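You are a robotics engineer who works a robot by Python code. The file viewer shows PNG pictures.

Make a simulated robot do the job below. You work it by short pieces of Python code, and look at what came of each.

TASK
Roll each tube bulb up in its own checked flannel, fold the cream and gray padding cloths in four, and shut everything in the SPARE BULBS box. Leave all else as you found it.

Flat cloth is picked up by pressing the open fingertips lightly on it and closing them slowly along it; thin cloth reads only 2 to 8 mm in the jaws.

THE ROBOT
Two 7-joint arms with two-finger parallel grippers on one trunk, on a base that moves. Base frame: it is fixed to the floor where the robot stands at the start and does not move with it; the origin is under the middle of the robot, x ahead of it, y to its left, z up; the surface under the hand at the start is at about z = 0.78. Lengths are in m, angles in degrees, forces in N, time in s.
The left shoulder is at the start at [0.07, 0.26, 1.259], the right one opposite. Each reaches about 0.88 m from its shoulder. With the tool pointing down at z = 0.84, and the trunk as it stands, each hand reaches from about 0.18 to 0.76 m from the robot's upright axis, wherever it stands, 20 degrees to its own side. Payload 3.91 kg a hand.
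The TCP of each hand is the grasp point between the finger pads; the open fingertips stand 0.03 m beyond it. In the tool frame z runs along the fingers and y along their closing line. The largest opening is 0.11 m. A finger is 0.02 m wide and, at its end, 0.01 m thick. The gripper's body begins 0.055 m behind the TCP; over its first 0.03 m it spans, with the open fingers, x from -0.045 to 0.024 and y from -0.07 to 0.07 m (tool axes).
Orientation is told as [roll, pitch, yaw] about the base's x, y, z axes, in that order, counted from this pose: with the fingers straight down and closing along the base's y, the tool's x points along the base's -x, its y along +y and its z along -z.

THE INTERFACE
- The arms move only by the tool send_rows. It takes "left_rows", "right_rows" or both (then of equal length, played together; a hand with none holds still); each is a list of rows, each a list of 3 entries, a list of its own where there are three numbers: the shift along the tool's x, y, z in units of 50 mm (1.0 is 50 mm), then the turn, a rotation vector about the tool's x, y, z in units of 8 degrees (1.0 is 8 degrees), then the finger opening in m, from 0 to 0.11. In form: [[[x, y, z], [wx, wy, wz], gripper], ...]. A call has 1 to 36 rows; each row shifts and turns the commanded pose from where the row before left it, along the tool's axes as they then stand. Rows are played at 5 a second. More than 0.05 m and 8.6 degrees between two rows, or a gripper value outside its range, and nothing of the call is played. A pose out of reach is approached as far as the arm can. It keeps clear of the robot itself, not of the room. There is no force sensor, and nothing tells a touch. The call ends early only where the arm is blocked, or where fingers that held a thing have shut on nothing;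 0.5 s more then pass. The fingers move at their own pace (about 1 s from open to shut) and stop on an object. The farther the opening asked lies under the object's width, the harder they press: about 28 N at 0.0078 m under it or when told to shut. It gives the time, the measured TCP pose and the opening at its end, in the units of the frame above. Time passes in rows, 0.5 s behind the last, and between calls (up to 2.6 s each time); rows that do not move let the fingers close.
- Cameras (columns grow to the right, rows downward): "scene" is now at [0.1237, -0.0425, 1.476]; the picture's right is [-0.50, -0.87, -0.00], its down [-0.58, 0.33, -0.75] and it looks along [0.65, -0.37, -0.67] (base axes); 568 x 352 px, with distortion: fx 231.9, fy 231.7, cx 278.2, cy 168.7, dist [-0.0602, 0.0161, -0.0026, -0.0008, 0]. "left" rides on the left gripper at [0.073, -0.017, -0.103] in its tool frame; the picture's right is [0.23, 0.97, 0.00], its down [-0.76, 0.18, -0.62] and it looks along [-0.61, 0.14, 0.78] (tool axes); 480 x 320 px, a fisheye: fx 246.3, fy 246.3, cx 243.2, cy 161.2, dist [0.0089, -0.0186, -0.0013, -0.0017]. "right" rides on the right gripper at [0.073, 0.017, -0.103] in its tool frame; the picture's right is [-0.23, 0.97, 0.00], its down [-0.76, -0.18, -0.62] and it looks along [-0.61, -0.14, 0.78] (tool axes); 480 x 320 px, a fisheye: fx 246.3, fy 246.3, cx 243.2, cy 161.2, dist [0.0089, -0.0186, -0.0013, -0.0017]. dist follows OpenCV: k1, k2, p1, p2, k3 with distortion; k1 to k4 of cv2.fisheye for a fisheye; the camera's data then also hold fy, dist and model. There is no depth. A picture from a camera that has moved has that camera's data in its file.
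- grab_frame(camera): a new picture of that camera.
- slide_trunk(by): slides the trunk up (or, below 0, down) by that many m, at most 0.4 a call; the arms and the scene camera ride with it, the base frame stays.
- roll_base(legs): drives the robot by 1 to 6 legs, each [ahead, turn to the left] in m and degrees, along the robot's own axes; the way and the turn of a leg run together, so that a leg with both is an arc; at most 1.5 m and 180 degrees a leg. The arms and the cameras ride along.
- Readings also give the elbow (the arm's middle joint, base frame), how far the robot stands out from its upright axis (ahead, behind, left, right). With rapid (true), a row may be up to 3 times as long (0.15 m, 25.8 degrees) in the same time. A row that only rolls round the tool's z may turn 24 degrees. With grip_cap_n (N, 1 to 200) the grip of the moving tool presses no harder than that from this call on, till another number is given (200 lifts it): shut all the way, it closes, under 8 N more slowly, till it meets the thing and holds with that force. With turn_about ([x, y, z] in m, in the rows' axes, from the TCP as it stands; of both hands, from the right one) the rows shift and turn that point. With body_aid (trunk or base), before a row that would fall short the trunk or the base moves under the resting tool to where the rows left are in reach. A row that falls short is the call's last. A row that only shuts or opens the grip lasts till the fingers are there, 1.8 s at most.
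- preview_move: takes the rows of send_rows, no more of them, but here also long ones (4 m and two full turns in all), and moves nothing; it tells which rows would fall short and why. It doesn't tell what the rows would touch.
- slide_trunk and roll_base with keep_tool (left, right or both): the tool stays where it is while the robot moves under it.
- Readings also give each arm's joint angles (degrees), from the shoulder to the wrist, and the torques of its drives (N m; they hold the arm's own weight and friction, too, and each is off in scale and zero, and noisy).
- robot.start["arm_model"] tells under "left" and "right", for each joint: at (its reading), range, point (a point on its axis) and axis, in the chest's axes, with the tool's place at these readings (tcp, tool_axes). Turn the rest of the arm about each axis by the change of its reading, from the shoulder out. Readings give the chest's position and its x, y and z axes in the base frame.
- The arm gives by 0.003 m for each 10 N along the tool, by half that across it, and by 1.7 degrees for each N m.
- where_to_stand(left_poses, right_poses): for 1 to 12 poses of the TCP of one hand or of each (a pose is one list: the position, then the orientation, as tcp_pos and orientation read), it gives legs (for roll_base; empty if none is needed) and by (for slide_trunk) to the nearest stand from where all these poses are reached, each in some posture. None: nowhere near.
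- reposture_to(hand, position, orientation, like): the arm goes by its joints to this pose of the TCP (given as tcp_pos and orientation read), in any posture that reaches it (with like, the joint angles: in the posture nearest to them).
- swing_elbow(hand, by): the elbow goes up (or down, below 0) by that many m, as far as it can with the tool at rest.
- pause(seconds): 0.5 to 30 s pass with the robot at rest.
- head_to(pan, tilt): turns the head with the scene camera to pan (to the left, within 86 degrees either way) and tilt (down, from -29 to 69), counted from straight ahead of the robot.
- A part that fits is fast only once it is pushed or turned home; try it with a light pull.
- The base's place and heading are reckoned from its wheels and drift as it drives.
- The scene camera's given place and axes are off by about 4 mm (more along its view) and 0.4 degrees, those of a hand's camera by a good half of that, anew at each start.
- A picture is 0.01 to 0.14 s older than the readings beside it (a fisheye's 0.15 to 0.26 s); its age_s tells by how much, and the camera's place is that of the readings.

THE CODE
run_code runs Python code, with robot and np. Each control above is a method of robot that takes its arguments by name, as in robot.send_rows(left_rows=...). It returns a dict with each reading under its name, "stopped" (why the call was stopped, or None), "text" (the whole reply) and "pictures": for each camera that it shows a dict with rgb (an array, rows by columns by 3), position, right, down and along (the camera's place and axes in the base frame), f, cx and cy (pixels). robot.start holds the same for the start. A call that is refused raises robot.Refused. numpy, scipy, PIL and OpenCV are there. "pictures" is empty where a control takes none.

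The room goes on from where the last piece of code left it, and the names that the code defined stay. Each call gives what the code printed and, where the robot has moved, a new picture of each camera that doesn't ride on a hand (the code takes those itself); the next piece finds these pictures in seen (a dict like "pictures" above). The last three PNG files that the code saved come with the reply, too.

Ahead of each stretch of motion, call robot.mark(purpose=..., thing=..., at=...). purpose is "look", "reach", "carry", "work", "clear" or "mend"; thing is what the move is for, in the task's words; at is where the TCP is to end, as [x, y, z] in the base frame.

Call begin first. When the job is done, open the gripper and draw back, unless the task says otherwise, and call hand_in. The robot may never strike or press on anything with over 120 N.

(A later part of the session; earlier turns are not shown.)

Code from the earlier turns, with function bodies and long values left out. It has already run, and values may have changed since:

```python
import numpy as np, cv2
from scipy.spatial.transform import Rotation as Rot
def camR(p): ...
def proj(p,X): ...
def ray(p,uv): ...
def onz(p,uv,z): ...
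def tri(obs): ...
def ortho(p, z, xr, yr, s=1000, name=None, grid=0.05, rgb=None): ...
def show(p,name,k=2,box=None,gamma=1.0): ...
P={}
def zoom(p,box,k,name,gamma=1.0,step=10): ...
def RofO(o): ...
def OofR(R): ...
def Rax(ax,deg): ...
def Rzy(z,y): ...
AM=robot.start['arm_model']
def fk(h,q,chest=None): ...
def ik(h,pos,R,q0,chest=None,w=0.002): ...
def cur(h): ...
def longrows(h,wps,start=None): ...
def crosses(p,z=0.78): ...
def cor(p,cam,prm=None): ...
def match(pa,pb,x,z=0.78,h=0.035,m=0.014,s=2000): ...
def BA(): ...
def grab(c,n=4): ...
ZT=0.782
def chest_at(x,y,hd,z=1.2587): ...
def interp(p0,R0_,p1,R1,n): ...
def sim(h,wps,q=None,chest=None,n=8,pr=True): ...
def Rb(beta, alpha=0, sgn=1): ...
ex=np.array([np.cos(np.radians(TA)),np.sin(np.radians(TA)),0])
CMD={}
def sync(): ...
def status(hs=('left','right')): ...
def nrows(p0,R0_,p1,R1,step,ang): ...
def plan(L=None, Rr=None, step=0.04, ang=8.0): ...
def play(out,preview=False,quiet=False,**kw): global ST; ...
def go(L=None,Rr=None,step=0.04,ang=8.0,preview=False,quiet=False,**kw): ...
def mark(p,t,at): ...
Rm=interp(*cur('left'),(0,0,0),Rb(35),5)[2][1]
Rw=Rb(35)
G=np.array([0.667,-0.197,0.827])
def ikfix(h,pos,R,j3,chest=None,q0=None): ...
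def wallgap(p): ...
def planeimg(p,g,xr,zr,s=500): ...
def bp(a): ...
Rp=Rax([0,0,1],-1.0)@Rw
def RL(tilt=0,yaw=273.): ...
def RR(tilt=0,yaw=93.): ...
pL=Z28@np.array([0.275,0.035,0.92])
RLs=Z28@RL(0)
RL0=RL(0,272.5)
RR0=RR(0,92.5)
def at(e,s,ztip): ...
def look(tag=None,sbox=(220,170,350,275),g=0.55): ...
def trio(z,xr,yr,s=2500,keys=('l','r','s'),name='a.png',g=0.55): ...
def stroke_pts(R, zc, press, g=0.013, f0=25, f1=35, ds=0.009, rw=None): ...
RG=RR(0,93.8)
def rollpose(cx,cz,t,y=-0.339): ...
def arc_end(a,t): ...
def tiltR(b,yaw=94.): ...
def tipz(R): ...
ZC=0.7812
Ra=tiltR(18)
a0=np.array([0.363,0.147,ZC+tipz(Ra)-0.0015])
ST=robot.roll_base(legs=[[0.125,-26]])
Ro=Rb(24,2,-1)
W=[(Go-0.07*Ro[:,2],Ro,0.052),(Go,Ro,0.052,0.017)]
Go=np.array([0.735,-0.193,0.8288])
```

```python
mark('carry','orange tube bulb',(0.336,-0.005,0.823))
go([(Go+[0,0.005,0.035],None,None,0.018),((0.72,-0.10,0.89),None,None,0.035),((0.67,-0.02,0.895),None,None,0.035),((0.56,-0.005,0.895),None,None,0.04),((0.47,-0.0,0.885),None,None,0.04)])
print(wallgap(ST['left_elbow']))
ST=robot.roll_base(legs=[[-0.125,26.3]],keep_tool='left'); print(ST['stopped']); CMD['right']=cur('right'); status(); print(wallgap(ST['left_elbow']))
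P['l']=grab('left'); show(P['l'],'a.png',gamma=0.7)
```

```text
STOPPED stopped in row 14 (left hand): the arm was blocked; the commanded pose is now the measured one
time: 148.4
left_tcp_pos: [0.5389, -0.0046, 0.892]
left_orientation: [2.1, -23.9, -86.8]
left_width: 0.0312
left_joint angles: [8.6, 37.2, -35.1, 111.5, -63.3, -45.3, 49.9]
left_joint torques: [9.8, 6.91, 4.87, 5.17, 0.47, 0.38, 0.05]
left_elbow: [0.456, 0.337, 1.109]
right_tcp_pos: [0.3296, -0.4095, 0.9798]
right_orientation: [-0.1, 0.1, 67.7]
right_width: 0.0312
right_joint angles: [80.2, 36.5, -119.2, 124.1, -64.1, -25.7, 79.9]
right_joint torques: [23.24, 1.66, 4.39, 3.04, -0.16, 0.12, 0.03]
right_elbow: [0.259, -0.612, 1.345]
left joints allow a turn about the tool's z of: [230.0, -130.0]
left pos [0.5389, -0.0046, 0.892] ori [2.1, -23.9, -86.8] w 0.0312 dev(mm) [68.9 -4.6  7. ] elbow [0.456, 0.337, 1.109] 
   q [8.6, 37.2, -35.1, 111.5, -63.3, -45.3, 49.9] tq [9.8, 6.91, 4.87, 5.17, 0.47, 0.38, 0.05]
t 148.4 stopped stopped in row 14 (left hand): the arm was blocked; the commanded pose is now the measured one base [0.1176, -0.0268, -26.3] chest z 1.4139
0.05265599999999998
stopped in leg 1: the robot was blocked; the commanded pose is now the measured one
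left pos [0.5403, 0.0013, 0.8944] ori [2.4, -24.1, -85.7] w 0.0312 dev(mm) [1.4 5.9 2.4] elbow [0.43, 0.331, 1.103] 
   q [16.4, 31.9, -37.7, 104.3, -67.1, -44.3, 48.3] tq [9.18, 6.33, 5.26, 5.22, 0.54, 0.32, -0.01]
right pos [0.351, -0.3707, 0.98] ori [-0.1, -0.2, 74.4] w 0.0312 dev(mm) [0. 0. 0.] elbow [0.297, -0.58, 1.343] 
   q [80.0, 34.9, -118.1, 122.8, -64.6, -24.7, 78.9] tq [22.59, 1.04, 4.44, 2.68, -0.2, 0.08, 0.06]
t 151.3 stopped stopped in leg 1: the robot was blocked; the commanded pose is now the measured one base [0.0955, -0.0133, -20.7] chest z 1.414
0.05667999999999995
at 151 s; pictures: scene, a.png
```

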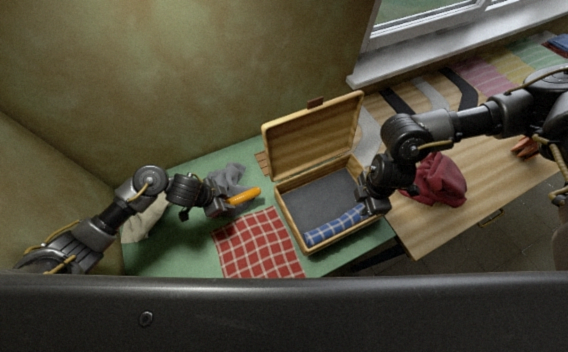

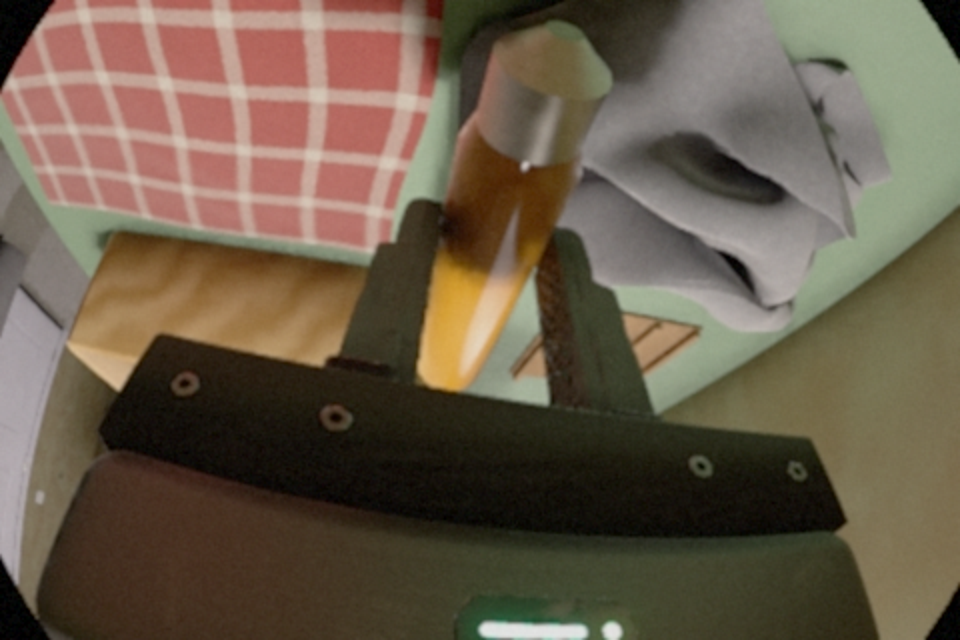

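```python
print(ST['text'][-400:])
def jac(h,q,chest):
    m=AM[h]; R=np.eye(3); t=np.zeros(3); ps=[]; ax=[]
    for i in range(7):
        p=np.array(m['point'][i]); ps.append(R@p+t); a=np.array(m['axis'][i]); a=a/np.linalg.norm(a); ax.append(R@a)
        Ri=Rax(a,q[i]-m['at'][i]); t=t+R@(p-Ri@p); R=R@Ri
    c,C=chest; T=C@(R@np.array(m['tcp'])+t)+c; A=C@R@np.array(m['tool_axes']).T; ps=np.array(ps)@C.T+c; ax=np.array(ax)@C.T
    return T,A,ps,np.r_[np.cross(ax,T-ps).T,ax.T]
def csim(h,q,poses,chest,prm):
    k,mg,wt,kc=prm[0],prm[1],np.array(prm[2]),prm[3]
    rg=np.radians(np.array(AM[h]['range'])); q=np.radians(np.array(q,float)); tr=[]; q0=q.copy()
    T,A,_,_=jac(h,np.degrees(q),chest); pp,RR_=T,A
    for p,R in list(poses)+[poses[-1]]*2:
        for pi,Ri in interp(pp,RR_,p,R,2):
            for it in range(3):
                T,A,ps,J=jac(h,np.degrees(q),chest); e=np.r_[pi-T,Rot.from_matrix(Ri@A.T).as_rotvec()]
                Wi=np.diag(1/wt); Jp=Wi@J.T@np.linalg.inv(J@Wi@J.T+1e-5*np.eye(6)); dq=Jp@e
                if it==0:
                    m=np.radians(mg); g=k*(np.maximum(rg[:,0]+m-q,0)-np.maximum(q-rg[:,1]+m,0))+kc*(rg.mean(1)-q)
                    dq+=(np.eye(7)-Jp@J)@g
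                q=np.clip(q+dq,rg[:,0]+.01,rg[:,1]-.01)
        pp,RR_=p,R; tr.append(ps[3])
    return np.degrees(q),np.array(tr)
def rowsof(h,q,chest,wps):
    T,A,_=fk(h,q,chest); out=[]
    for w in wps:
        R=A if w[1] is None else w[1]; n=nrows(T,A,np.array(w[0]),R,w[2] if len(w)>2 else 0.04,8); out+=interp(T,A,np.array(w[0],float),R,n); T,A=np.array(w[0],float),R
    return out
c28=chest_at(0,0,-28.2); c28h=chest_at(0,0,-28.2,1.414); c0=chest_at(0,0,0,1.414); cF=chest_at(0.1176,-0.0268,-26.3,1.414)
DATA=[
('left',c28,[149.9,-5.3,-119.7,108.6,-34.4,45.8,-148.6],[((0.51,-0.09,1.14),Rm)],[129.0,34.9,-125.2,115.8,-40.5,24.5,-111.4]),
('left',c28,[129.0,34.9,-125.2,115.8,-40.5,24.5,-111.4],[((0.67,-0.085,1.02),Rw)],[104.5,42.5,-120.8,93.1,-33.0,12.4,-91.2]),
('left',c28,[104.5,42.5,-120.8,93.1,-33.0,12.4,-91.2],[(G-0.05*Rw[:,2],Rw),(G,Rw,0.017)],[79.3,20.5,-121.0,62.4,-19.3,11.3,-95.4]),
('left',c28,[95.0,30.7,-140.1,83.9,-7.5,8.7,-86.9],[((0.635,-0.025,0.895),Rw,.03),((0.55,-0.02,0.895),Rw,.03)],[87.4,53.6,-121.1,114.4,-23.8,-11.7,-98.7]),
('left',c28h,[67.6,44.1,-124.0,92.7,-6.0,-7.8,-110.0],[((0.40,-0.018,0.875),Rp),((0.338,-0.015,0.84),Rp,.025)],[44.2,40.4,-122.4,108.7,12.2,-35.2,-128.4]),
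('left',c28h,[43.5,39.2,-123.9,105.2,14.1,-32.9,-128.3],[((0.338,-0.006,0.857),Rp,.018),(pL,RLs)],[2.2,7.0,-57.4,114.0,15.7,-110.2,-45.9]),
('left',c0,[2.2,7.0,-57.4,114.0,15.6,-110.1,-46.0],[((0.266,0.029,0.84),RL0,.035),((0.266,0.029,0.812),RL0,.006)],[-3.2,4.3,-53.5,95.0,14.8,-89.5,-49.1]),
('left',c0,[-3.3,4.1,-53.2,94.8,14.8,-89.4,-49.0],[((0.353,0.032,0.852),RL0,.015)],[3.4,-1.3,-42.9,92.9,12.0,-96.4,-56.5]),
('left',c0,[5.6,-2.7,-43.5,95.1,9.8,-101.3,-53.7],[((0.40,0.105,0.89),RL0,.035),((0.56,0.22,0.93),RL(-20,272),.015)],[14.4,2.2,-11.9,91.6,6.9,-86.0,-83.2]),
('left',cF,[14.5,2.2,-11.9,91.7,6.9,-86.2,-83.1],[(Go-0.06*Ro[:,2],Ro),(Go,Ro,.017)],[32.8,-5.3,4.6,40.7,-24.6,-57.4,-39.4]),
('left',cF,[32.9,-5.3,4.5,40.4,-24.5,-57.3,-39.4],[(Go+[0,0.005,0.035],None,0.018),((0.72,-0.10,0.89),None,0.035),((0.67,-0.02,0.895),None,0.035),((0.539,-0.005,0.892),None,0.04)],[8.6,37.2,-35.1,111.5,-63.3,-45.3,49.9]),
('right',c0,[73.3,12.1,-120.5,127.3,-72.2,-33.5,111.4],[((0.272,-0.111,0.84),RR0,.035),((0.272,-0.111,0.811),RR0,.006)],[55.4,11.0,-124.3,99.2,-53.4,-39.7,83.1]),
('right',c0,[73.8,2.9,-112.8,82.9,-64.7,-13.3,76.2],[((0.44,-0.07,0.97),RG,.03),((0.42,-0.341,0.975),RG)],[81.2,48.7,-116.8,110.2,-60.1,-16.4,54.7]),
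('right',c0,[75.9,49.7,-119.2,113.3,-55.4,-23.3,55.0],[((0.37,-0.10,0.945),tiltR(6)),((0.363,0.13,0.865),Ra),(a0,Ra,.015)],[52.3,-14.6,-114.4,56.7,-41.0,-15.7,62.8]),
]
def evalm(prm,pr=False):
    r=[]
    for h,ch,qa,wps,qb in DATA:
        q,tr=csim(h,qa,rowsof(h,qa,ch,wps),ch,prm); d=fk(h,q,ch)[2][3]-fk(h,qb,ch)[2][3]; r.append(d)
        if pr: print(q.round(0),np.round(qb),(d*1000).round(0))
    return np.array(r)
evalm((0,26,np.ones(7),0),True); print()
evalm((0.3,28,np.ones(7),0),True);
```

```text
lbow: [0.297, -0.58, 1.343]
trunk travel left (down, up): [-0.924, 0.016]
robot x, y, heading: [0.0955, -0.0133, -20.7]
stands out: [0.46, 0.28, 0.52, 0.53]
chest position: [0.0965, -0.0164, 1.414]
chest axes: [[0.9342, -0.3568, -0.0001], [0.3568, 0.9342, -0.0001], [0.0001, 0.0001, 1.0]]
head pan, tilt: [0.1, 60.0]
stopped in leg 1: the robot was blocked; the commanded pose is now the measured one
[ 133.   32. -133.  116.  -33.   25. -110.] [ 129.   35. -125.  116.  -40.   24. -111.] [-13.  -9.  22.]
[ 107.   41. -126.   94.  -29.   13.  -89.] [ 104.   42. -121.   93.  -33.   12.  -91.] [-1. -5. 10.]
[  80.   20. -121.   63.  -19.   11.  -95.] [  79.   20. -121.   62.  -19.   11.  -95.] [ 0. -1.  1.]
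[ 101.   45. -146.  115.   -7.  -11.  -94.] [  87.   54. -121.  114.  -24.  -12.  -99.] [ 15. -45.  56.]
[  47.   39. -127.  108.   15.  -35. -126.] [  44.   40. -122.  109.   12.  -35. -128.] [  9. -13.   5.]
[   2.    7.  -56.  114.   15. -110.  -45.] [   2.    7.  -57.  114.   16. -110.  -46.] [-4. -1. -0.]
[ -3.   4. -54.  95.  16. -90. -50.] [ -3.   4. -54.  95.  15. -90. -49.] [ 0. -1. -0.]
[  3.  -1. -43.  93.  12. -97. -57.] [  3.  -1. -43.  93.  12. -96. -56.] [ 0. -0.  0.]
[ 14.   2. -11.  92.   4. -86. -81.] [ 14.   2. -12.  92.   7. -86. -83.] [0. 1. 0.]
[ 33. -15.  23.  44.   5. -62. -79.] [ 33.  -5.   5.  41. -25. -57. -39.] [-28. -48.   8.]
[  31.  -22.   98.  121.  -71. -104.  -79.] [  9.  37. -35. 112. -63. -45.  50.] [ -45. -346.   -6.]
[  56.   11. -125.   99.  -53.  -39.   83.] [  55.   11. -124.   99.  -53.  -40.   83.] [2. 2. 2.]
[  81.   49. -117.  110.  -60.  -16.   55.] [  81.   49. -117.  110.  -60.  -16.   55.] [ 1.  1. -0.]
[  53.  -15. -116.   56.  -41.  -15.   64.] [  52.  -15. -114.   57.  -41.  -16.   63.] [1. 2. 2.]

[ 127.   36. -121.  116.  -44.   24. -112.] [ 129.   35. -125.  116.  -40.   24. -111.] [  5.   3. -10.]
[ 103.   43. -119.   93.  -34.   12.  -92.] [ 104.   42. -121.   93.  -33.   12.  -91.] [ 0.  2. -5.]
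[  79.   21. -119.   62.  -21.   11.  -97.] [  79.   20. -121.   62.  -19.   11.  -95.] [-0.  1. -2.]
[  88.   54. -121.  114.  -24.  -12.  -99.] [  87.   54. -121.  114.  -24.  -12.  -99.] [ 0. -0.  1.]
[  43.   41. -120.  109.   11.  -35. -129.] [  44.   40. -122.  109.   12.  -35. -128.] [-4.  5. -3.]
[   2.    7.  -57.  114.   17. -110.  -45.] [   2.    7.  -57.  114.   16. -110.  -46.] [ 0. -1.  0.]
[ -3.   4. -53.  95.  15. -90. -49.] [ -3.   4. -54.  95.  15. -90. -49.] [ 0. -1. -0.]
[  3.  -1. -43.  93.  12. -97. -57.] [  3.  -1. -43.  93.  12. -96. -56.] [ 0. -0.  0.]
[ 14.   2. -11.  92.   6. -86. -82.] [ 14.   2. -12.  92.   7. -86. -83.] [0. 0. 0.]
[ 32. -13.  19.  44.  -3. -62. -69.] [ 33.  -5.   5.  41. -25. -57. -39.] [-25. -35.   3.]
[  10.  -22.   61.  119.  -41. -100.  -82.] [  9.  37. -35. 112. -63. -45.  50.] [-143. -302.  -47.]
[  54.   12. -121.   99.  -56.  -41.   81.] [  55.   11. -124.   99.  -53.  -40.   83.] [-7. -7. -8.]
[  84.   48. -121.  110.  -57.  -16.   55.] [  81.   49. -117.  110.  -60.  -16.   55.] [ 7.  5. 10.]
[  51.  -14. -112.   56.  -42.  -17.   60.] [  52.  -15. -114.   57.  -41.  -16.   63.] [-4. -2. -5.]
at 151 s; pictures: none, as the robot has not moved
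```

```python
PRM=(0.15,28,np.ones(7),0)
def chest_now(): return (np.array(ST['chest position']),np.array(ST['chest axes']).T)
def manifold(h,q,chest,sg,n=14,st=6):
    rg=np.array(AM[h]['range']); q=np.array(q,float); T0,A0,ps,J=jac(h,q,chest); prev=None
    for i in range(n):
        T,A,ps,J=jac(h,q,chest); nv=np.linalg.svd(J)[2][-1]
        if prev is None:
            nv*=sg*np.sign(jac(h,q+nv,chest)[2][3][2]-ps[3][2])
        else: nv*=np.sign(nv@prev)
        prev=nv; q=q+nv*st
        for it in range(4):
            T,A,ps,J=jac(h,q,chest); q=q+np.degrees(np.linalg.pinv(J)@np.r_[T0-T,Rot.from_matrix(A0@A.T).as_rotvec()])
        print(q.round(0),ps[3],'gap %.3f'%wallgap(ps[3]),'LIM' if ((q<rg[:,0])|(q>rg[:,1])).any() else '')
ql=ST['left_joint angles']
manifold('left',ql,chest_now(),-1,n=12,st=12); print(); manifold('left',ql,chest_now(),1,n=9,st=14)
```

```text
[ 13.  28. -29. 104. -72. -47.  45.] [0.409 0.318 1.087] gap 0.068 
[ 10.  23. -21. 103. -78. -50.  42.] [0.388 0.3   1.072] gap 0.084 
[  8.  18. -14. 102. -84. -54.  39.] [0.37  0.279 1.06 ] gap 0.104 
[  7.  13.  -6. 101. -90. -57.  37.] [0.353 0.254 1.051] gap 0.128 LIM
[  6.   8.   1. 100. -96. -61.  35.] [0.34  0.226 1.045] gap 0.154 LIM
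[   6.    3.    9.   99. -103.  -65.   33.] [0.331 0.198 1.042] gap 0.182 LIM
[   8.   -2.   16.   97. -110.  -69.   32.] [0.327 0.17  1.043] gap 0.210 LIM
[   9.   -6.   22.   96. -117.  -73.   33.] [0.328 0.144 1.046] gap 0.236 LIM
[  11.   -9.   28.   94. -126.  -77.   36.] [0.333 0.122 1.051] gap 0.258 LIM
[  14.  -11.   31.   92. -134.  -79.   41.] [0.34  0.106 1.057] gap 0.275 LIM
[  16.  -13.   34.   91. -143.  -81.   48.] [0.348 0.095 1.062] gap 0.287 LIM
[  17.  -14.   35.   89. -152.  -83.   56.] [0.356 0.086 1.067] gap 0.296 LIM

[ 21.  36. -48. 105. -61. -41.  52.] [0.454 0.343 1.123] gap 0.047 
[ 27.  39. -58. 106. -55. -39.  55.] [0.477 0.349 1.144] gap 0.042 
[ 33.  41. -68. 106. -50. -37.  58.] [0.5   0.35  1.165] gap 0.043 
[ 40.  42. -79. 107. -44. -35.  62.] [0.521 0.348 1.186] gap 0.047 
[ 46.  42. -89. 107. -39. -34.  65.] [0.54  0.342 1.206] gap 0.054 
[  53.   42. -100.  107.  -34.  -32.   68.] [0.559 0.332 1.227] gap 0.065 
[  59.   40. -110.  108.  -28.  -31.   71.] [0.576 0.319 1.248] gap 0.080 
[  65.   38. -120.  108.  -22.  -30.   75.] [0.591 0.301 1.269] gap 0.099 
[  71.   35. -130.  108.  -16.  -29.   78.] [0.605 0.279 1.289] gap 0.122
at 151 s; pictures: none, as the robot has not moved
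```

```python
def gapsim(h,q,ch,wps,pr=True):
    q2,tr=csim(h,q,rowsof(h,q,ch,wps),ch,PRM); g=[wallgap(p) for p in tr]
    if pr: print('  ->',q2.round(0),'elbow',tr[-1],'gap min %.3f end %.3f'%(min(g),g[-1]))
    return q2
def basesim(h,q,b0,b1,z=1.414,n=10):
    c=chest_at(*b0,z); T,A,_=fk(h,q,c); g=[]
    for t in np.arange(1,n+1)/n:
        b=np.array(b0)+(np.array(b1)-b0)*t; c=chest_at(*b,z); q,tr=csim(h,q,[(T,A)],c,(0.08,)+PRM[1:]); g.append(wallgap(tr[-1]))
    print('  base->',q.round(0),'gaps',np.round(g,3)); return q,c
def swingsim(h,q,ch,j3=-121):
    T0,A0,ps,J=jac(h,q,ch); q=np.array(q,float); g=[]; z0=ps[3][2]; q5=[]
    while q[2]>j3:
        T,A,ps,J=jac(h,q,ch); nv=np.linalg.svd(J)[2][-1]; q=q-nv*np.sign(nv[2])*4
        for it in range(3):
            T,A,ps,J=jac(h,q,ch); q=q+np.degrees(np.linalg.pinv(J)@np.r_[T0-T,Rot.from_matrix(A0@A.T).as_rotvec()])
        g.append(wallgap(ps[3])); q5.append(q[4])
    print('  swing->',q.round(0),'min gap %.3f end %.3f dz %.3f min j5 %.0f'%(min(g),g[-1],ps[3][2]-z0,min(q5))); return q
b0=(0.0965,-0.0164,-20.9); ch=chest_now(); Rp2=Rax([0,0,1],-1.2)@Ro
for tgt in [(0.50,-0.075,0.935),(0.48,-0.11,0.935)]:
    print(tgt); q=gapsim('left',ql,ch,[((0.525,-0.03,0.93),Ro,0.03),(tgt,Ro,0.03)])
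    qs=swingsim('left',q,ch)
    for b1 in [(0,0,0),(0,-0.01,-8)]:
        q2,c=basesim('left',qs,b0,b1); q3=gapsim('left',q2,c,[((0.40,-0.02,0.90),Rp2),((0.336,-0.01,0.823),Rp2,0.025)])
        q4=gapsim('left',q3,c,[((0.336,-0.005,0.86),Rp2,0.02),((0.27,0.025,0.87),RL0),((0.266,0.028,0.81),RL0,0.02),((0.37,0.03,0.85),RL0,0.02)])
```

```text
(0.5, -0.075, 0.935)
  -> [ 30.  26. -55. 110. -74. -49.  73.] elbow [0.484 0.267 1.118] gap min 0.070 end 0.125
  swing-> [  73.   24. -123.  113.  -30.  -36.   94.] min gap 0.122 end 0.195 dz 0.175 min j5 -72
  base-> [  75.   -1. -118.   74.  -35.   -5.   78.] gaps [0.185 0.177 0.171 0.166 0.162 0.16  0.158 0.158 0.159 0.162]
  -> [  57.    9. -123.   91.  -23.  -29.   68.] elbow [0.376 0.296 1.193] gap min 0.087 end 0.087
  -> [  63.    0. -118.   84.  -59.  -24.   87.] elbow [0.402 0.233 1.232] gap min 0.075 end 0.152
  base-> [  75.   11. -118.   85.  -33.  -11.   81.] gaps [0.187 0.18  0.175 0.17  0.167 0.164 0.162 0.161 0.16  0.161]
  -> [  55.   18. -123.   97.  -19.  -34.   67.] elbow [0.408 0.291 1.191] gap min 0.095 end 0.095
  -> [  64.    9. -119.   93.  -58.  -28.   93.] elbow [0.439 0.225 1.233] gap min 0.083 end 0.164
(0.48, -0.11, 0.935)
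  -> [ 33.  21. -61. 108. -73. -51.  77.] elbow [0.491 0.232 1.118] gap min 0.070 end 0.160
  swing-> [  72.   18. -122.  111.  -33.  -38.  100.] min gap 0.160 end 0.237 dz 0.169 min j5 -72
  base-> [  74.   -5. -117.   73.  -37.   -7.   81.] gaps [0.227 0.217 0.21  0.203 0.198 0.194 0.191 0.19  0.189 0.19 ]
  -> [  57.    9. -123.   91.  -23.  -29.   68.] elbow [0.376 0.296 1.193] gap min 0.087 end 0.087
  -> [  63.    0. -118.   84.  -59.  -24.   87.] elbow [0.402 0.233 1.232] gap min 0.075 end 0.152
  base-> [  75.    6. -118.   84.  -34.  -13.   85.] gaps [0.228 0.221 0.214 0.209 0.204 0.2   0.197 0.195 0.193 0.192]
  -> [  55.   18. -123.   97.  -19.  -34.   68.] elbow [0.408 0.291 1.191] gap min 0.095 end 0.095
  -> [  64.    9. -119.   93.  -58.  -28.   93.] elbow [0.439 0.225 1.234] gap min 0.083 end 0.164
at 151 s; pictures: none, as the robot has not moved
```

```python
_play=play
def play(out,preview=False,quiet=False,**kw):
    if not preview and 'left' in out:
        q,tr=csim('left',ST['left_joint angles'],[(p,R) for p,R,g in out['left']],chest_now(),PRM); gm=min(wallgap(p) for p in tr)
        if gm<0.066: raise RuntimeError('predicted wall gap %.3f'%gm)
    ok=_play(out,preview,quiet,**kw)
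    if ok is False: raise RuntimeError('stopped')
    if not preview and 'left' in out and not quiet: print('gap now %.3f (predicted end %.3f, min %.3f)'%(wallgap(ST['left_elbow']),wallgap(tr[-1]),gm))
    return ok
sync()
mark('mend','left elbow away from the wall, with the orange tube bulb',(0.50,-0.075,0.935))
go([((0.525,-0.035,0.93),Ro,None,0.03),((0.50,-0.075,0.935),Ro,None,0.03)])
swingsim('left',ST['left_joint angles'],chest_now())
```

```text
left pos [0.4995, -0.0752, 0.934] ori [2.4, -24.0, -86.5] w 0.0312 dev(mm) [-0.5 -0.2 -1. ] elbow [0.494, 0.2711, 1.127] 
   q [32.1, 27.3, -59.4, 110.1, -70.9, -47.9, 73.9] tq [14.71, 1.29, 6.3, 4.73, 0.63, 0.18, 0.08]
t 152.6 stopped None base [0.0954, -0.0132, -20.7] chest z 1.4137
gap now 0.121 (predicted end 0.125, min 0.073)
  swing-> [  72.   25. -122.  113.  -31.  -37.   93.] min gap 0.121 end 0.192 dz 0.161 min j5 -69
at 153 s; pictures: scene
```

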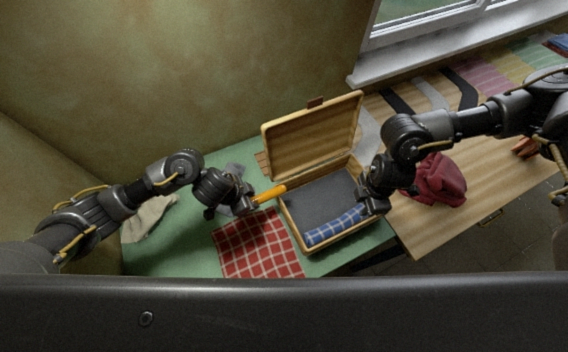

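```python
ST=robot.swing_elbow(hand='left',by=0.16); status(['left']); print(wallgap(ST['left_elbow']))
assert ST['stopped'] is None and wallgap(ST['left_elbow'])>0.15 and ST['left_joint angles'][2]<-110
mark('carry','orange tube bulb',(0.336,-0.012,0.823))
ST=robot.roll_base(legs=[[-0.098,20.7]],keep_tool='left'); sync(); status(); print(wallgap(ST['left_elbow']))
P['l']=grab('left'); show(P['l'],'a.png',gamma=0.7)
P['s']=grab('scene'); ortho(P['s'],ZT,(0.18,0.6),(-0.25,0.2),s=2000,name='b.png',grid=0.02)
```

```text
left pos [0.4997, -0.0753, 0.9349] ori [2.2, -24.0, -86.5] w 0.0312 dev(mm) [-0.3 -0.3 -0.1] elbow [0.611, 0.214, 1.286] 
   q [71.1, 25.5, -120.6, 112.7, -31.3, -36.7, 92.8] tq [17.75, 1.18, 7.11, 2.54, 0.75, -0.02, 0.01]
t 154.4 stopped None base [0.0954, -0.0133, -20.7] chest z 1.415
0.18743599999999996
left pos [0.5012, -0.0775, 0.9348] ori [2.2, -24.0, -87.0] w 0.0312 dev(mm) [0. 0. 0.] elbow [0.434, 0.224, 1.299] 
   q [74.4, -0.9, -117.7, 74.2, -35.5, -5.4, 77.9] tq [22.38, -2.55, 7.72, -0.03, 0.71, 0.1, 0.09]
right pos [0.3643, -0.2427, 0.9794] ori [0.0, -0.2, 94.9] w 0.0312 dev(mm) [0. 0. 0.] elbow [0.386, -0.457, 1.342] 
   q [79.7, 35.1, -117.9, 122.6, -64.7, -24.8, 78.5] tq [23.61, 1.09, 5.07, 3.11, -0.2, 0.12, 0.02]
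t 158.4 stopped None base [0.0042, 0.0021, -0.4] chest z 1.4146
0.163984
at 158 s; pictures: scene, a.png, b.png
```

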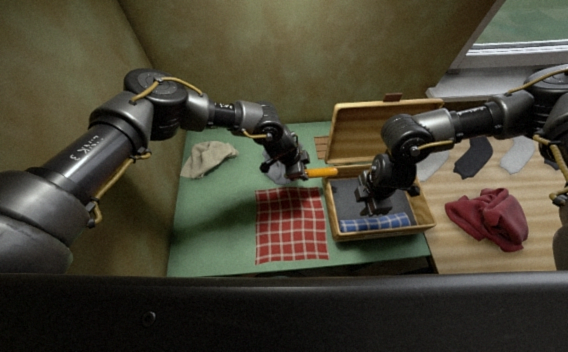

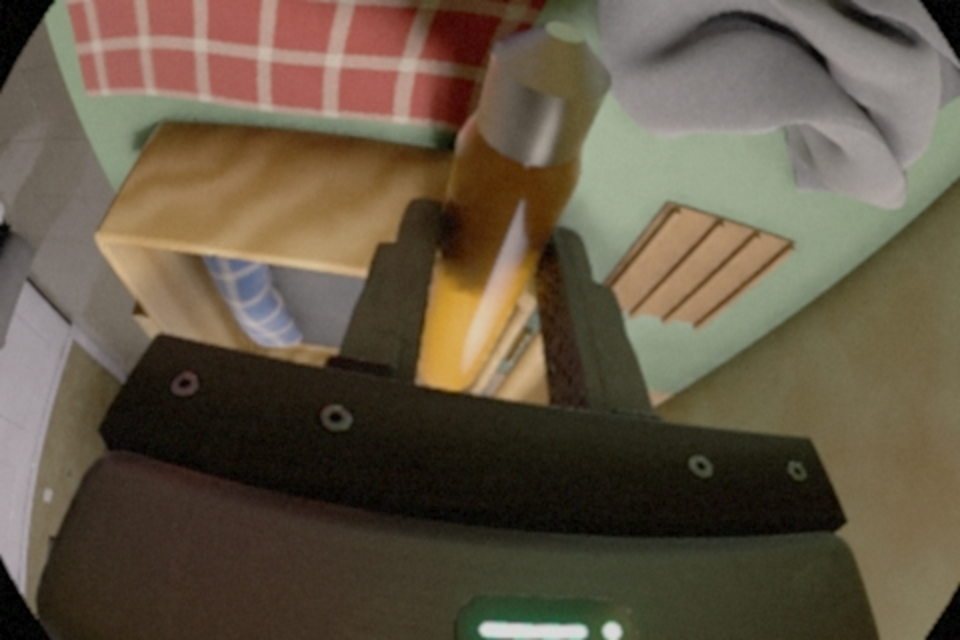

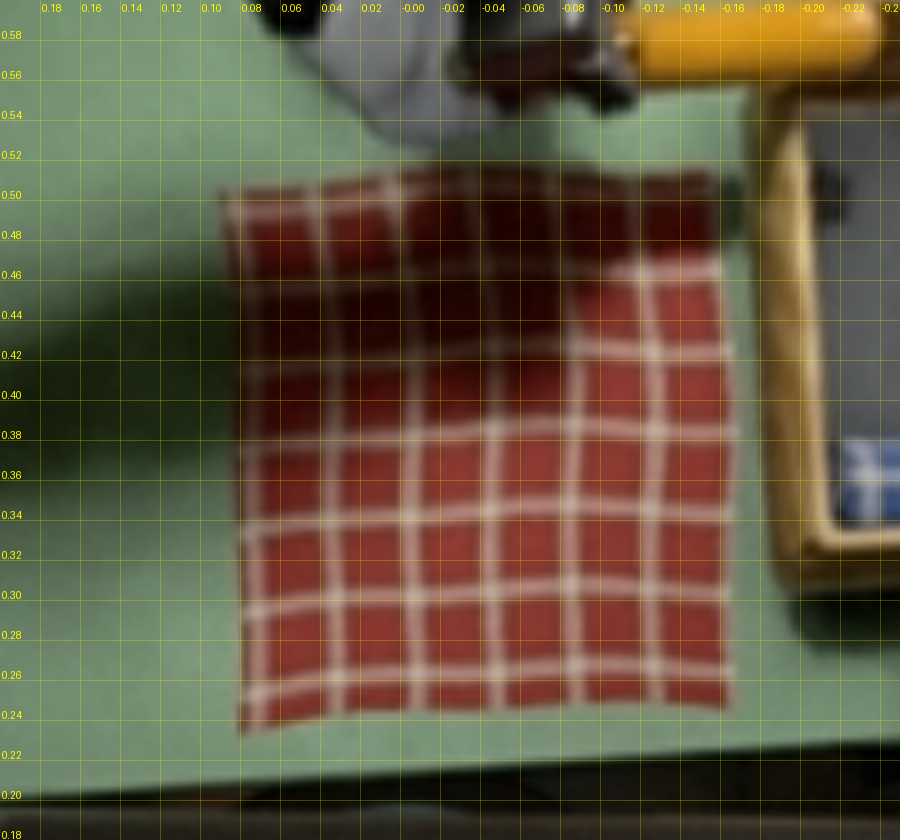

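```python
Rp2=Rax([0,0,1],-1.4)@Ro; po=np.array([0.336,-0.014,0.8228])
go([((0.43,-0.035,0.932),Rp2,None),((0.35,-0.016,0.86),Rp2,None,0.035),(po+[0,0,0.012],Rp2,None,0.02),(po,Rp2,None,0.006)])
go([(po+[0,0,0.0002],None,0.031,1),(po+[0,0,0.0005],None,0.040,1),(po+[0,0,0.001],None,0.049,1)],quiet=True)
eL=np.array([0.2445,0.030,0]); eR=np.array([0.249,-0.112,0]); u=np.array([np.cos(np.radians(2.3)),np.sin(np.radians(2.3)),0])
mark('reach','near edge of the red checked flannel',at(eL,0.021,0.78))
go([(po+[0,0,0.03],Rax(ex,7)@Rp2,0.05,2),((0.285,0.02,0.87),RL0,0.03),(at(eL,0.021,0.81),RL0,0.03)],
   [None,((0.29,-0.14,0.92),RR0,0.03),(at(eR,0.021,0.81),RR0,0.03)])
look(); trio(0.7815,(0.21,0.38),(-0.2,0.12),s=2500,keys='lr',name='c.png')
```

```text
left pos [0.3356, -0.0148, 0.8244] ori [2.2, -24.0, -88.0] w 0.0312 dev(mm) [-0.4 -0.8  1.6] elbow [0.382, 0.292, 1.193] 
   q [56.9, 9.0, -123.5, 91.2, -23.4, -29.6, 68.6] tq [15.73, -1.37, 5.42, 3.3, 0.43, -0.04, 0.03]
t 160.9 stopped None base [0.0043, 0.0021, -0.4] chest z 1.4138
gap now 0.092 (predicted end 0.090, min 0.090)
left pos [0.2657, 0.0305, 0.8404] ori [0.0, 0.0, -87.5] w 0.029 dev(mm) [ 0.2 -0.3  0.4] elbow [0.386, 0.215, 1.202] 
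   q [58.3, -2.6, -124.1, 97.2, -61.6, -35.3, 103.4] tq [15.16, -3.32, 5.96, 3.22, -0.02, -0.01, 0.02]
right pos [0.2704, -0.112, 0.8398] ori [0.1, -0.2, 92.7] w 0.0312 dev(mm) [ 0.4 -0.8 -0.2] elbow [0.379, -0.309, 1.2] 
   q [57.8, 11.0, -122.7, 104.9, -59.1, -40.2, 88.8] tq [20.96, 0.12, 4.43, 4.88, -0.06, 0.06, -0.02]
t 164.8 stopped None base [0.0043, 0.0021, -0.4] chest z 1.4145
gap now 0.169 (predicted end 0.166, min 0.103)
at 165 s; pictures: scene, a.png, b.png, c.png
```

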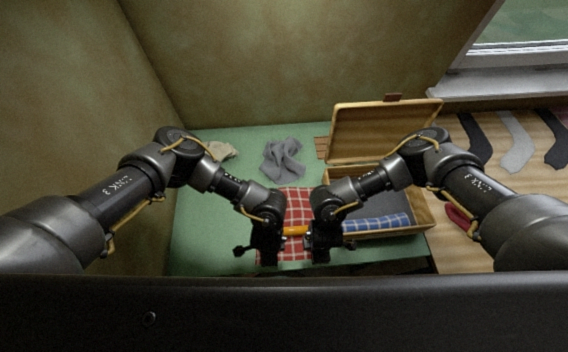

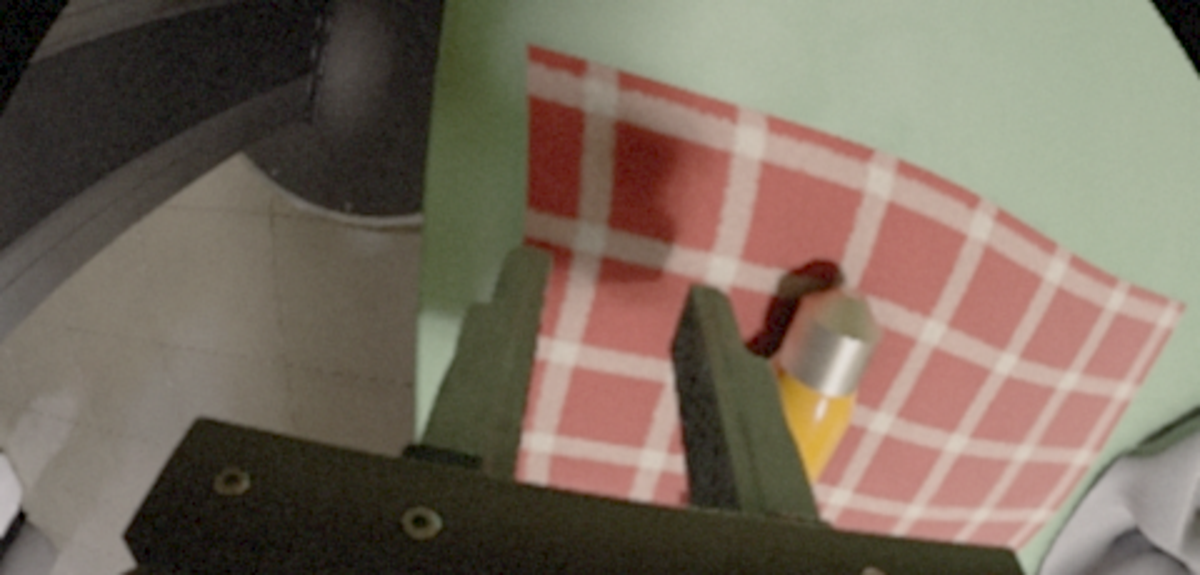

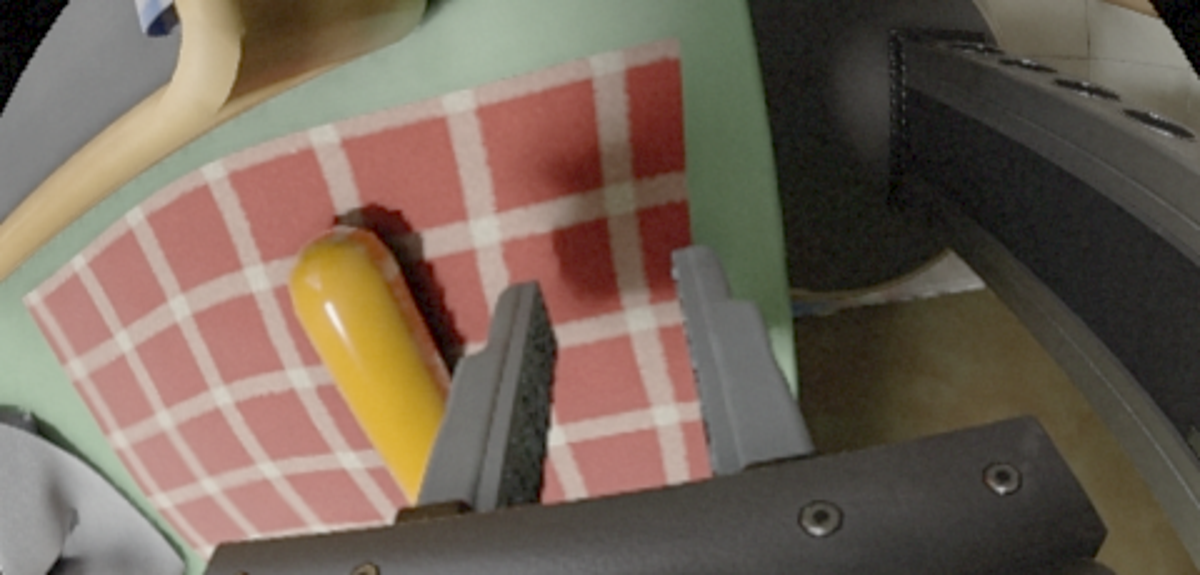

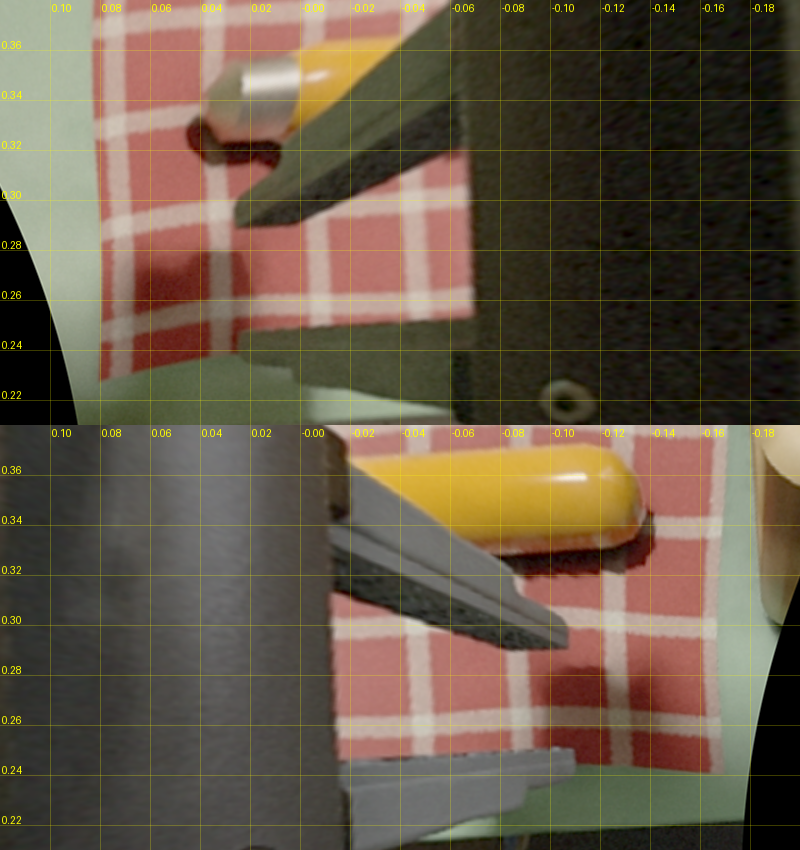

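```python
eL=np.array([0.2395,0.030,0]); eR=np.array([0.2445,-0.112,0])
mark('work','near edge of the red checked flannel',at(eL,0.021,0.7795))
W=lambda e,R:[(at(e,0.021,0.788),R,0.03,2),(at(e,0.021,0.7795),R,0.03,2)]
go(W(eL,RL0),W(eR,RR0))
assert all(0.0008<cur(h)[0][2]-CMD[h][0][2]<0.004 for h in ['left','right'])
W=lambda e,R:[(at(e,0.021,0.7795-0.0001*(k%2)),R,g,1) for k,g in enumerate([0.03,0.025,0.02,0.015,0.01,0.0,0.0][1:],1)]
go(W(eL,RL0),W(eR,RR0),grip_cap_n=15)
look()
```

```text
left pos [0.26, 0.0309, 0.8113] ori [0.0, 0.0, -87.5] w 0.029 dev(mm) [-0.5  0.1  1.8] elbow [0.373, 0.216, 1.184] 
   q [55.0, -2.5, -125.6, 91.8, -57.3, -35.9, 98.0] tq [13.41, -3.81, 4.75, 2.35, 0.1, 0.03, -0.01]
right pos [0.2657, -0.1115, 0.8111] ori [0.0, -0.1, 92.8] w 0.0298 dev(mm) [ 0.2 -0.3  1.6] elbow [0.366, -0.31, 1.182] 
   q [54.5, 11.1, -123.6, 99.6, -54.3, -40.6, 82.6] tq [17.23, 0.12, 2.99, 3.44, -0.02, 0.17, 0.1]
t 166.4 stopped None base [0.0043, 0.0021, -0.4] chest z 1.4146
gap now 0.167 (predicted end 0.158, min 0.158)
left pos [0.26, 0.0305, 0.8113] ori [-0.1, 0.0, -87.7] w 0.0019 dev(mm) [-0.5 -0.3  1.8] elbow [0.373, 0.216, 1.184] 
   q [55.0, -2.5, -125.5, 91.8, -57.3, -35.8, 97.7] tq [13.94, -4.06, 4.7, 2.58, 0.02, -0.03, 0.0]
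right pos [0.2657, -0.1107, 0.8112] ori [0.0, -0.1, 92.5] w 0.0019 dev(mm) [0.2 0.5 1.7] elbow [0.366, -0.309, 1.182] 
   q [54.5, 11.0, -123.4, 99.5, -54.5, -40.7, 82.9] tq [18.26, 0.36, 2.99, 3.09, -0.03, -0.04, 0.04]
t 168.8 stopped None base [0.0043, 0.0021, -0.4] chest z 1.4146
gap now 0.167 (predicted end 0.155, min 0.155)
at 169 s; pictures: scene, a.png, b.png, c.png
```

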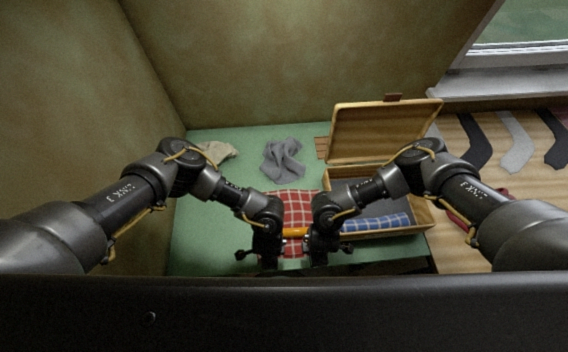

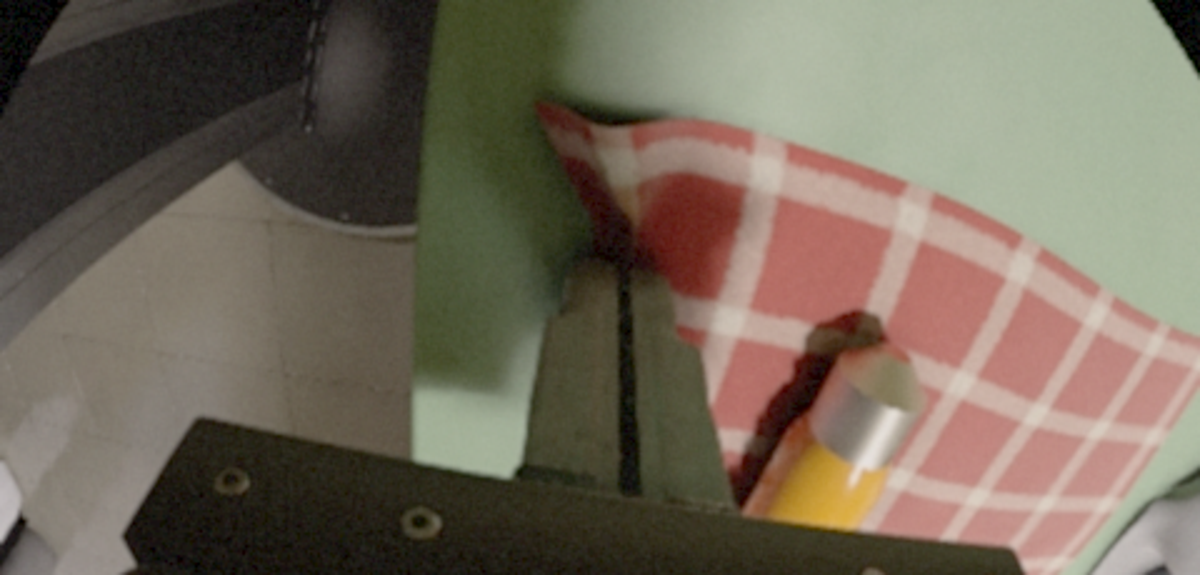

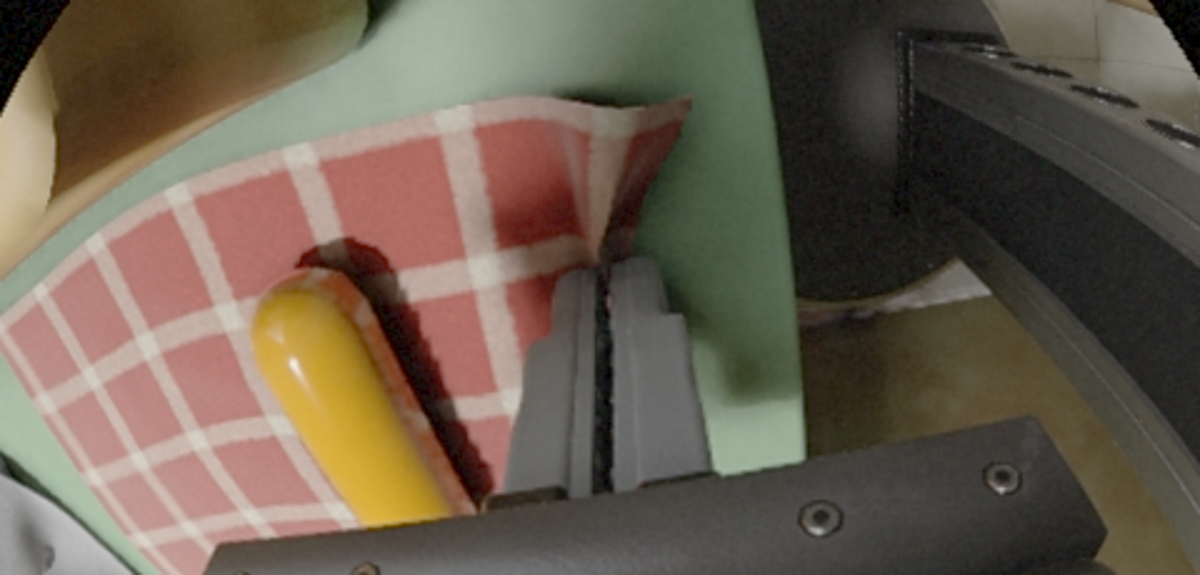

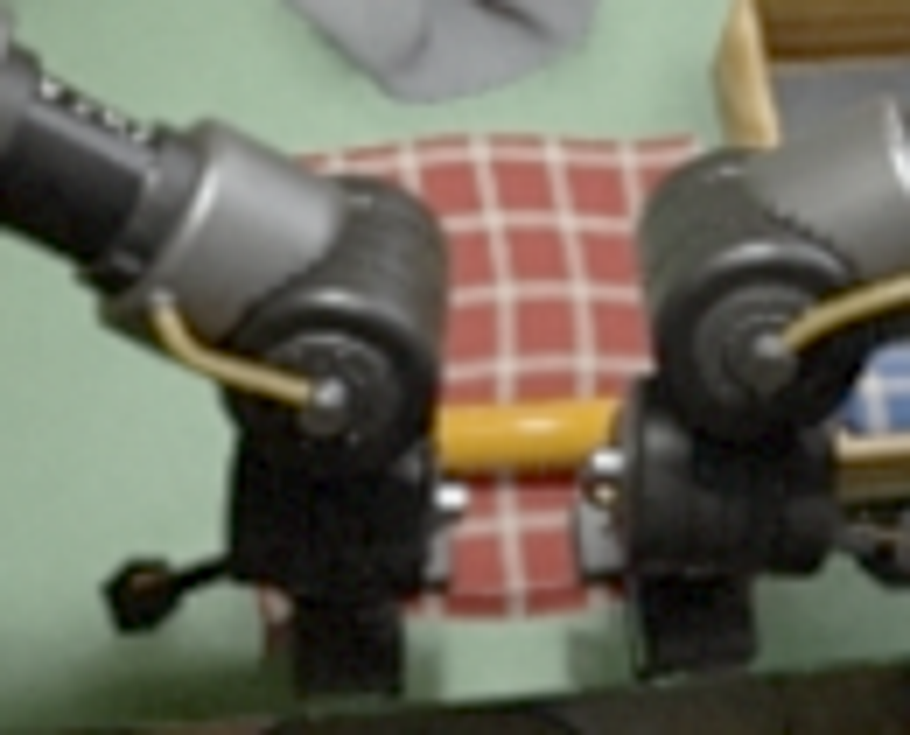

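```python
mark('work','red checked flannel over the orange bulb',at(eL,0.13,0.822))
arc=[(0.023,0.795),(0.03,0.81),(0.042,0.823),(0.058,0.831),(0.076,0.832),(0.094,0.828),(0.110,0.822)]
W=lambda e,R:[(at(e,s,z),R,None,1) for s,z in arc]
go(W(eL,RL0),W(eR,RR0))
W=lambda e,R:[(at(e,0.118,0.822),R,0.02,2),(at(e,0.130,0.822),R,0.04,2)]
go(W(eL,RL0),W(eR,RR0))
look(); trio(0.798,(0.29,0.43),(-0.2,0.12),s=3000,name='c.png')
```

```text
left pos [0.3494, 0.0343, 0.8524] ori [-0.1, 0.0, -87.7] w 0.0019 dev(mm) [-0.  -0.1  0.4] elbow [0.406, 0.234, 1.233] 
   q [63.6, 0.5, -120.3, 89.4, -59.1, -26.0, 91.6] tq [17.49, -2.72, 6.54, 2.35, -0.02, -0.14, -0.03]
right pos [0.3544, -0.1075, 0.8523] ori [0.0, -0.1, 92.5] w 0.0019 dev(mm) [-0.   0.1  0.3] elbow [0.397, -0.314, 1.231] 
   q [62.9, 11.9, -118.3, 95.9, -58.2, -29.6, 79.2] tq [23.65, 0.35, 4.51, 3.68, -0.08, 0.02, 0.09]
t 170.8 stopped None base [0.0042, 0.0021, -0.4] chest z 1.415
gap now 0.152 (predicted end 0.151, min 0.151)
left pos [0.37, 0.0351, 0.8523] ori [-0.2, 0.0, -87.7] w 0.0403 dev(mm) [ 0.6 -0.1  0.3] elbow [0.411, 0.234, 1.24] 
   q [65.0, 0.4, -120.8, 86.6, -57.6, -23.1, 89.2] tq [18.25, -3.12, 6.54, 2.05, 0.0, 0.05, 0.02]
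right pos [0.3745, -0.1068, 0.8515] ori [0.1, -0.1, 92.6] w 0.0403 dev(mm) [ 0.1 -0.  -0.5] elbow [0.402, -0.31, 1.2381] 
   q [64.3, 11.4, -118.8, 92.8, -56.8, -26.6, 76.9] tq [25.43, 0.08, 5.08, 3.14, -0.07, 0.1, -0.03]
t 172.0 stopped None base [0.0043, 0.0021, -0.4] chest z 1.4145
gap now 0.152 (predicted end 0.150, min 0.150)
at 172 s; pictures: scene, a.png, b.png, c.png
```

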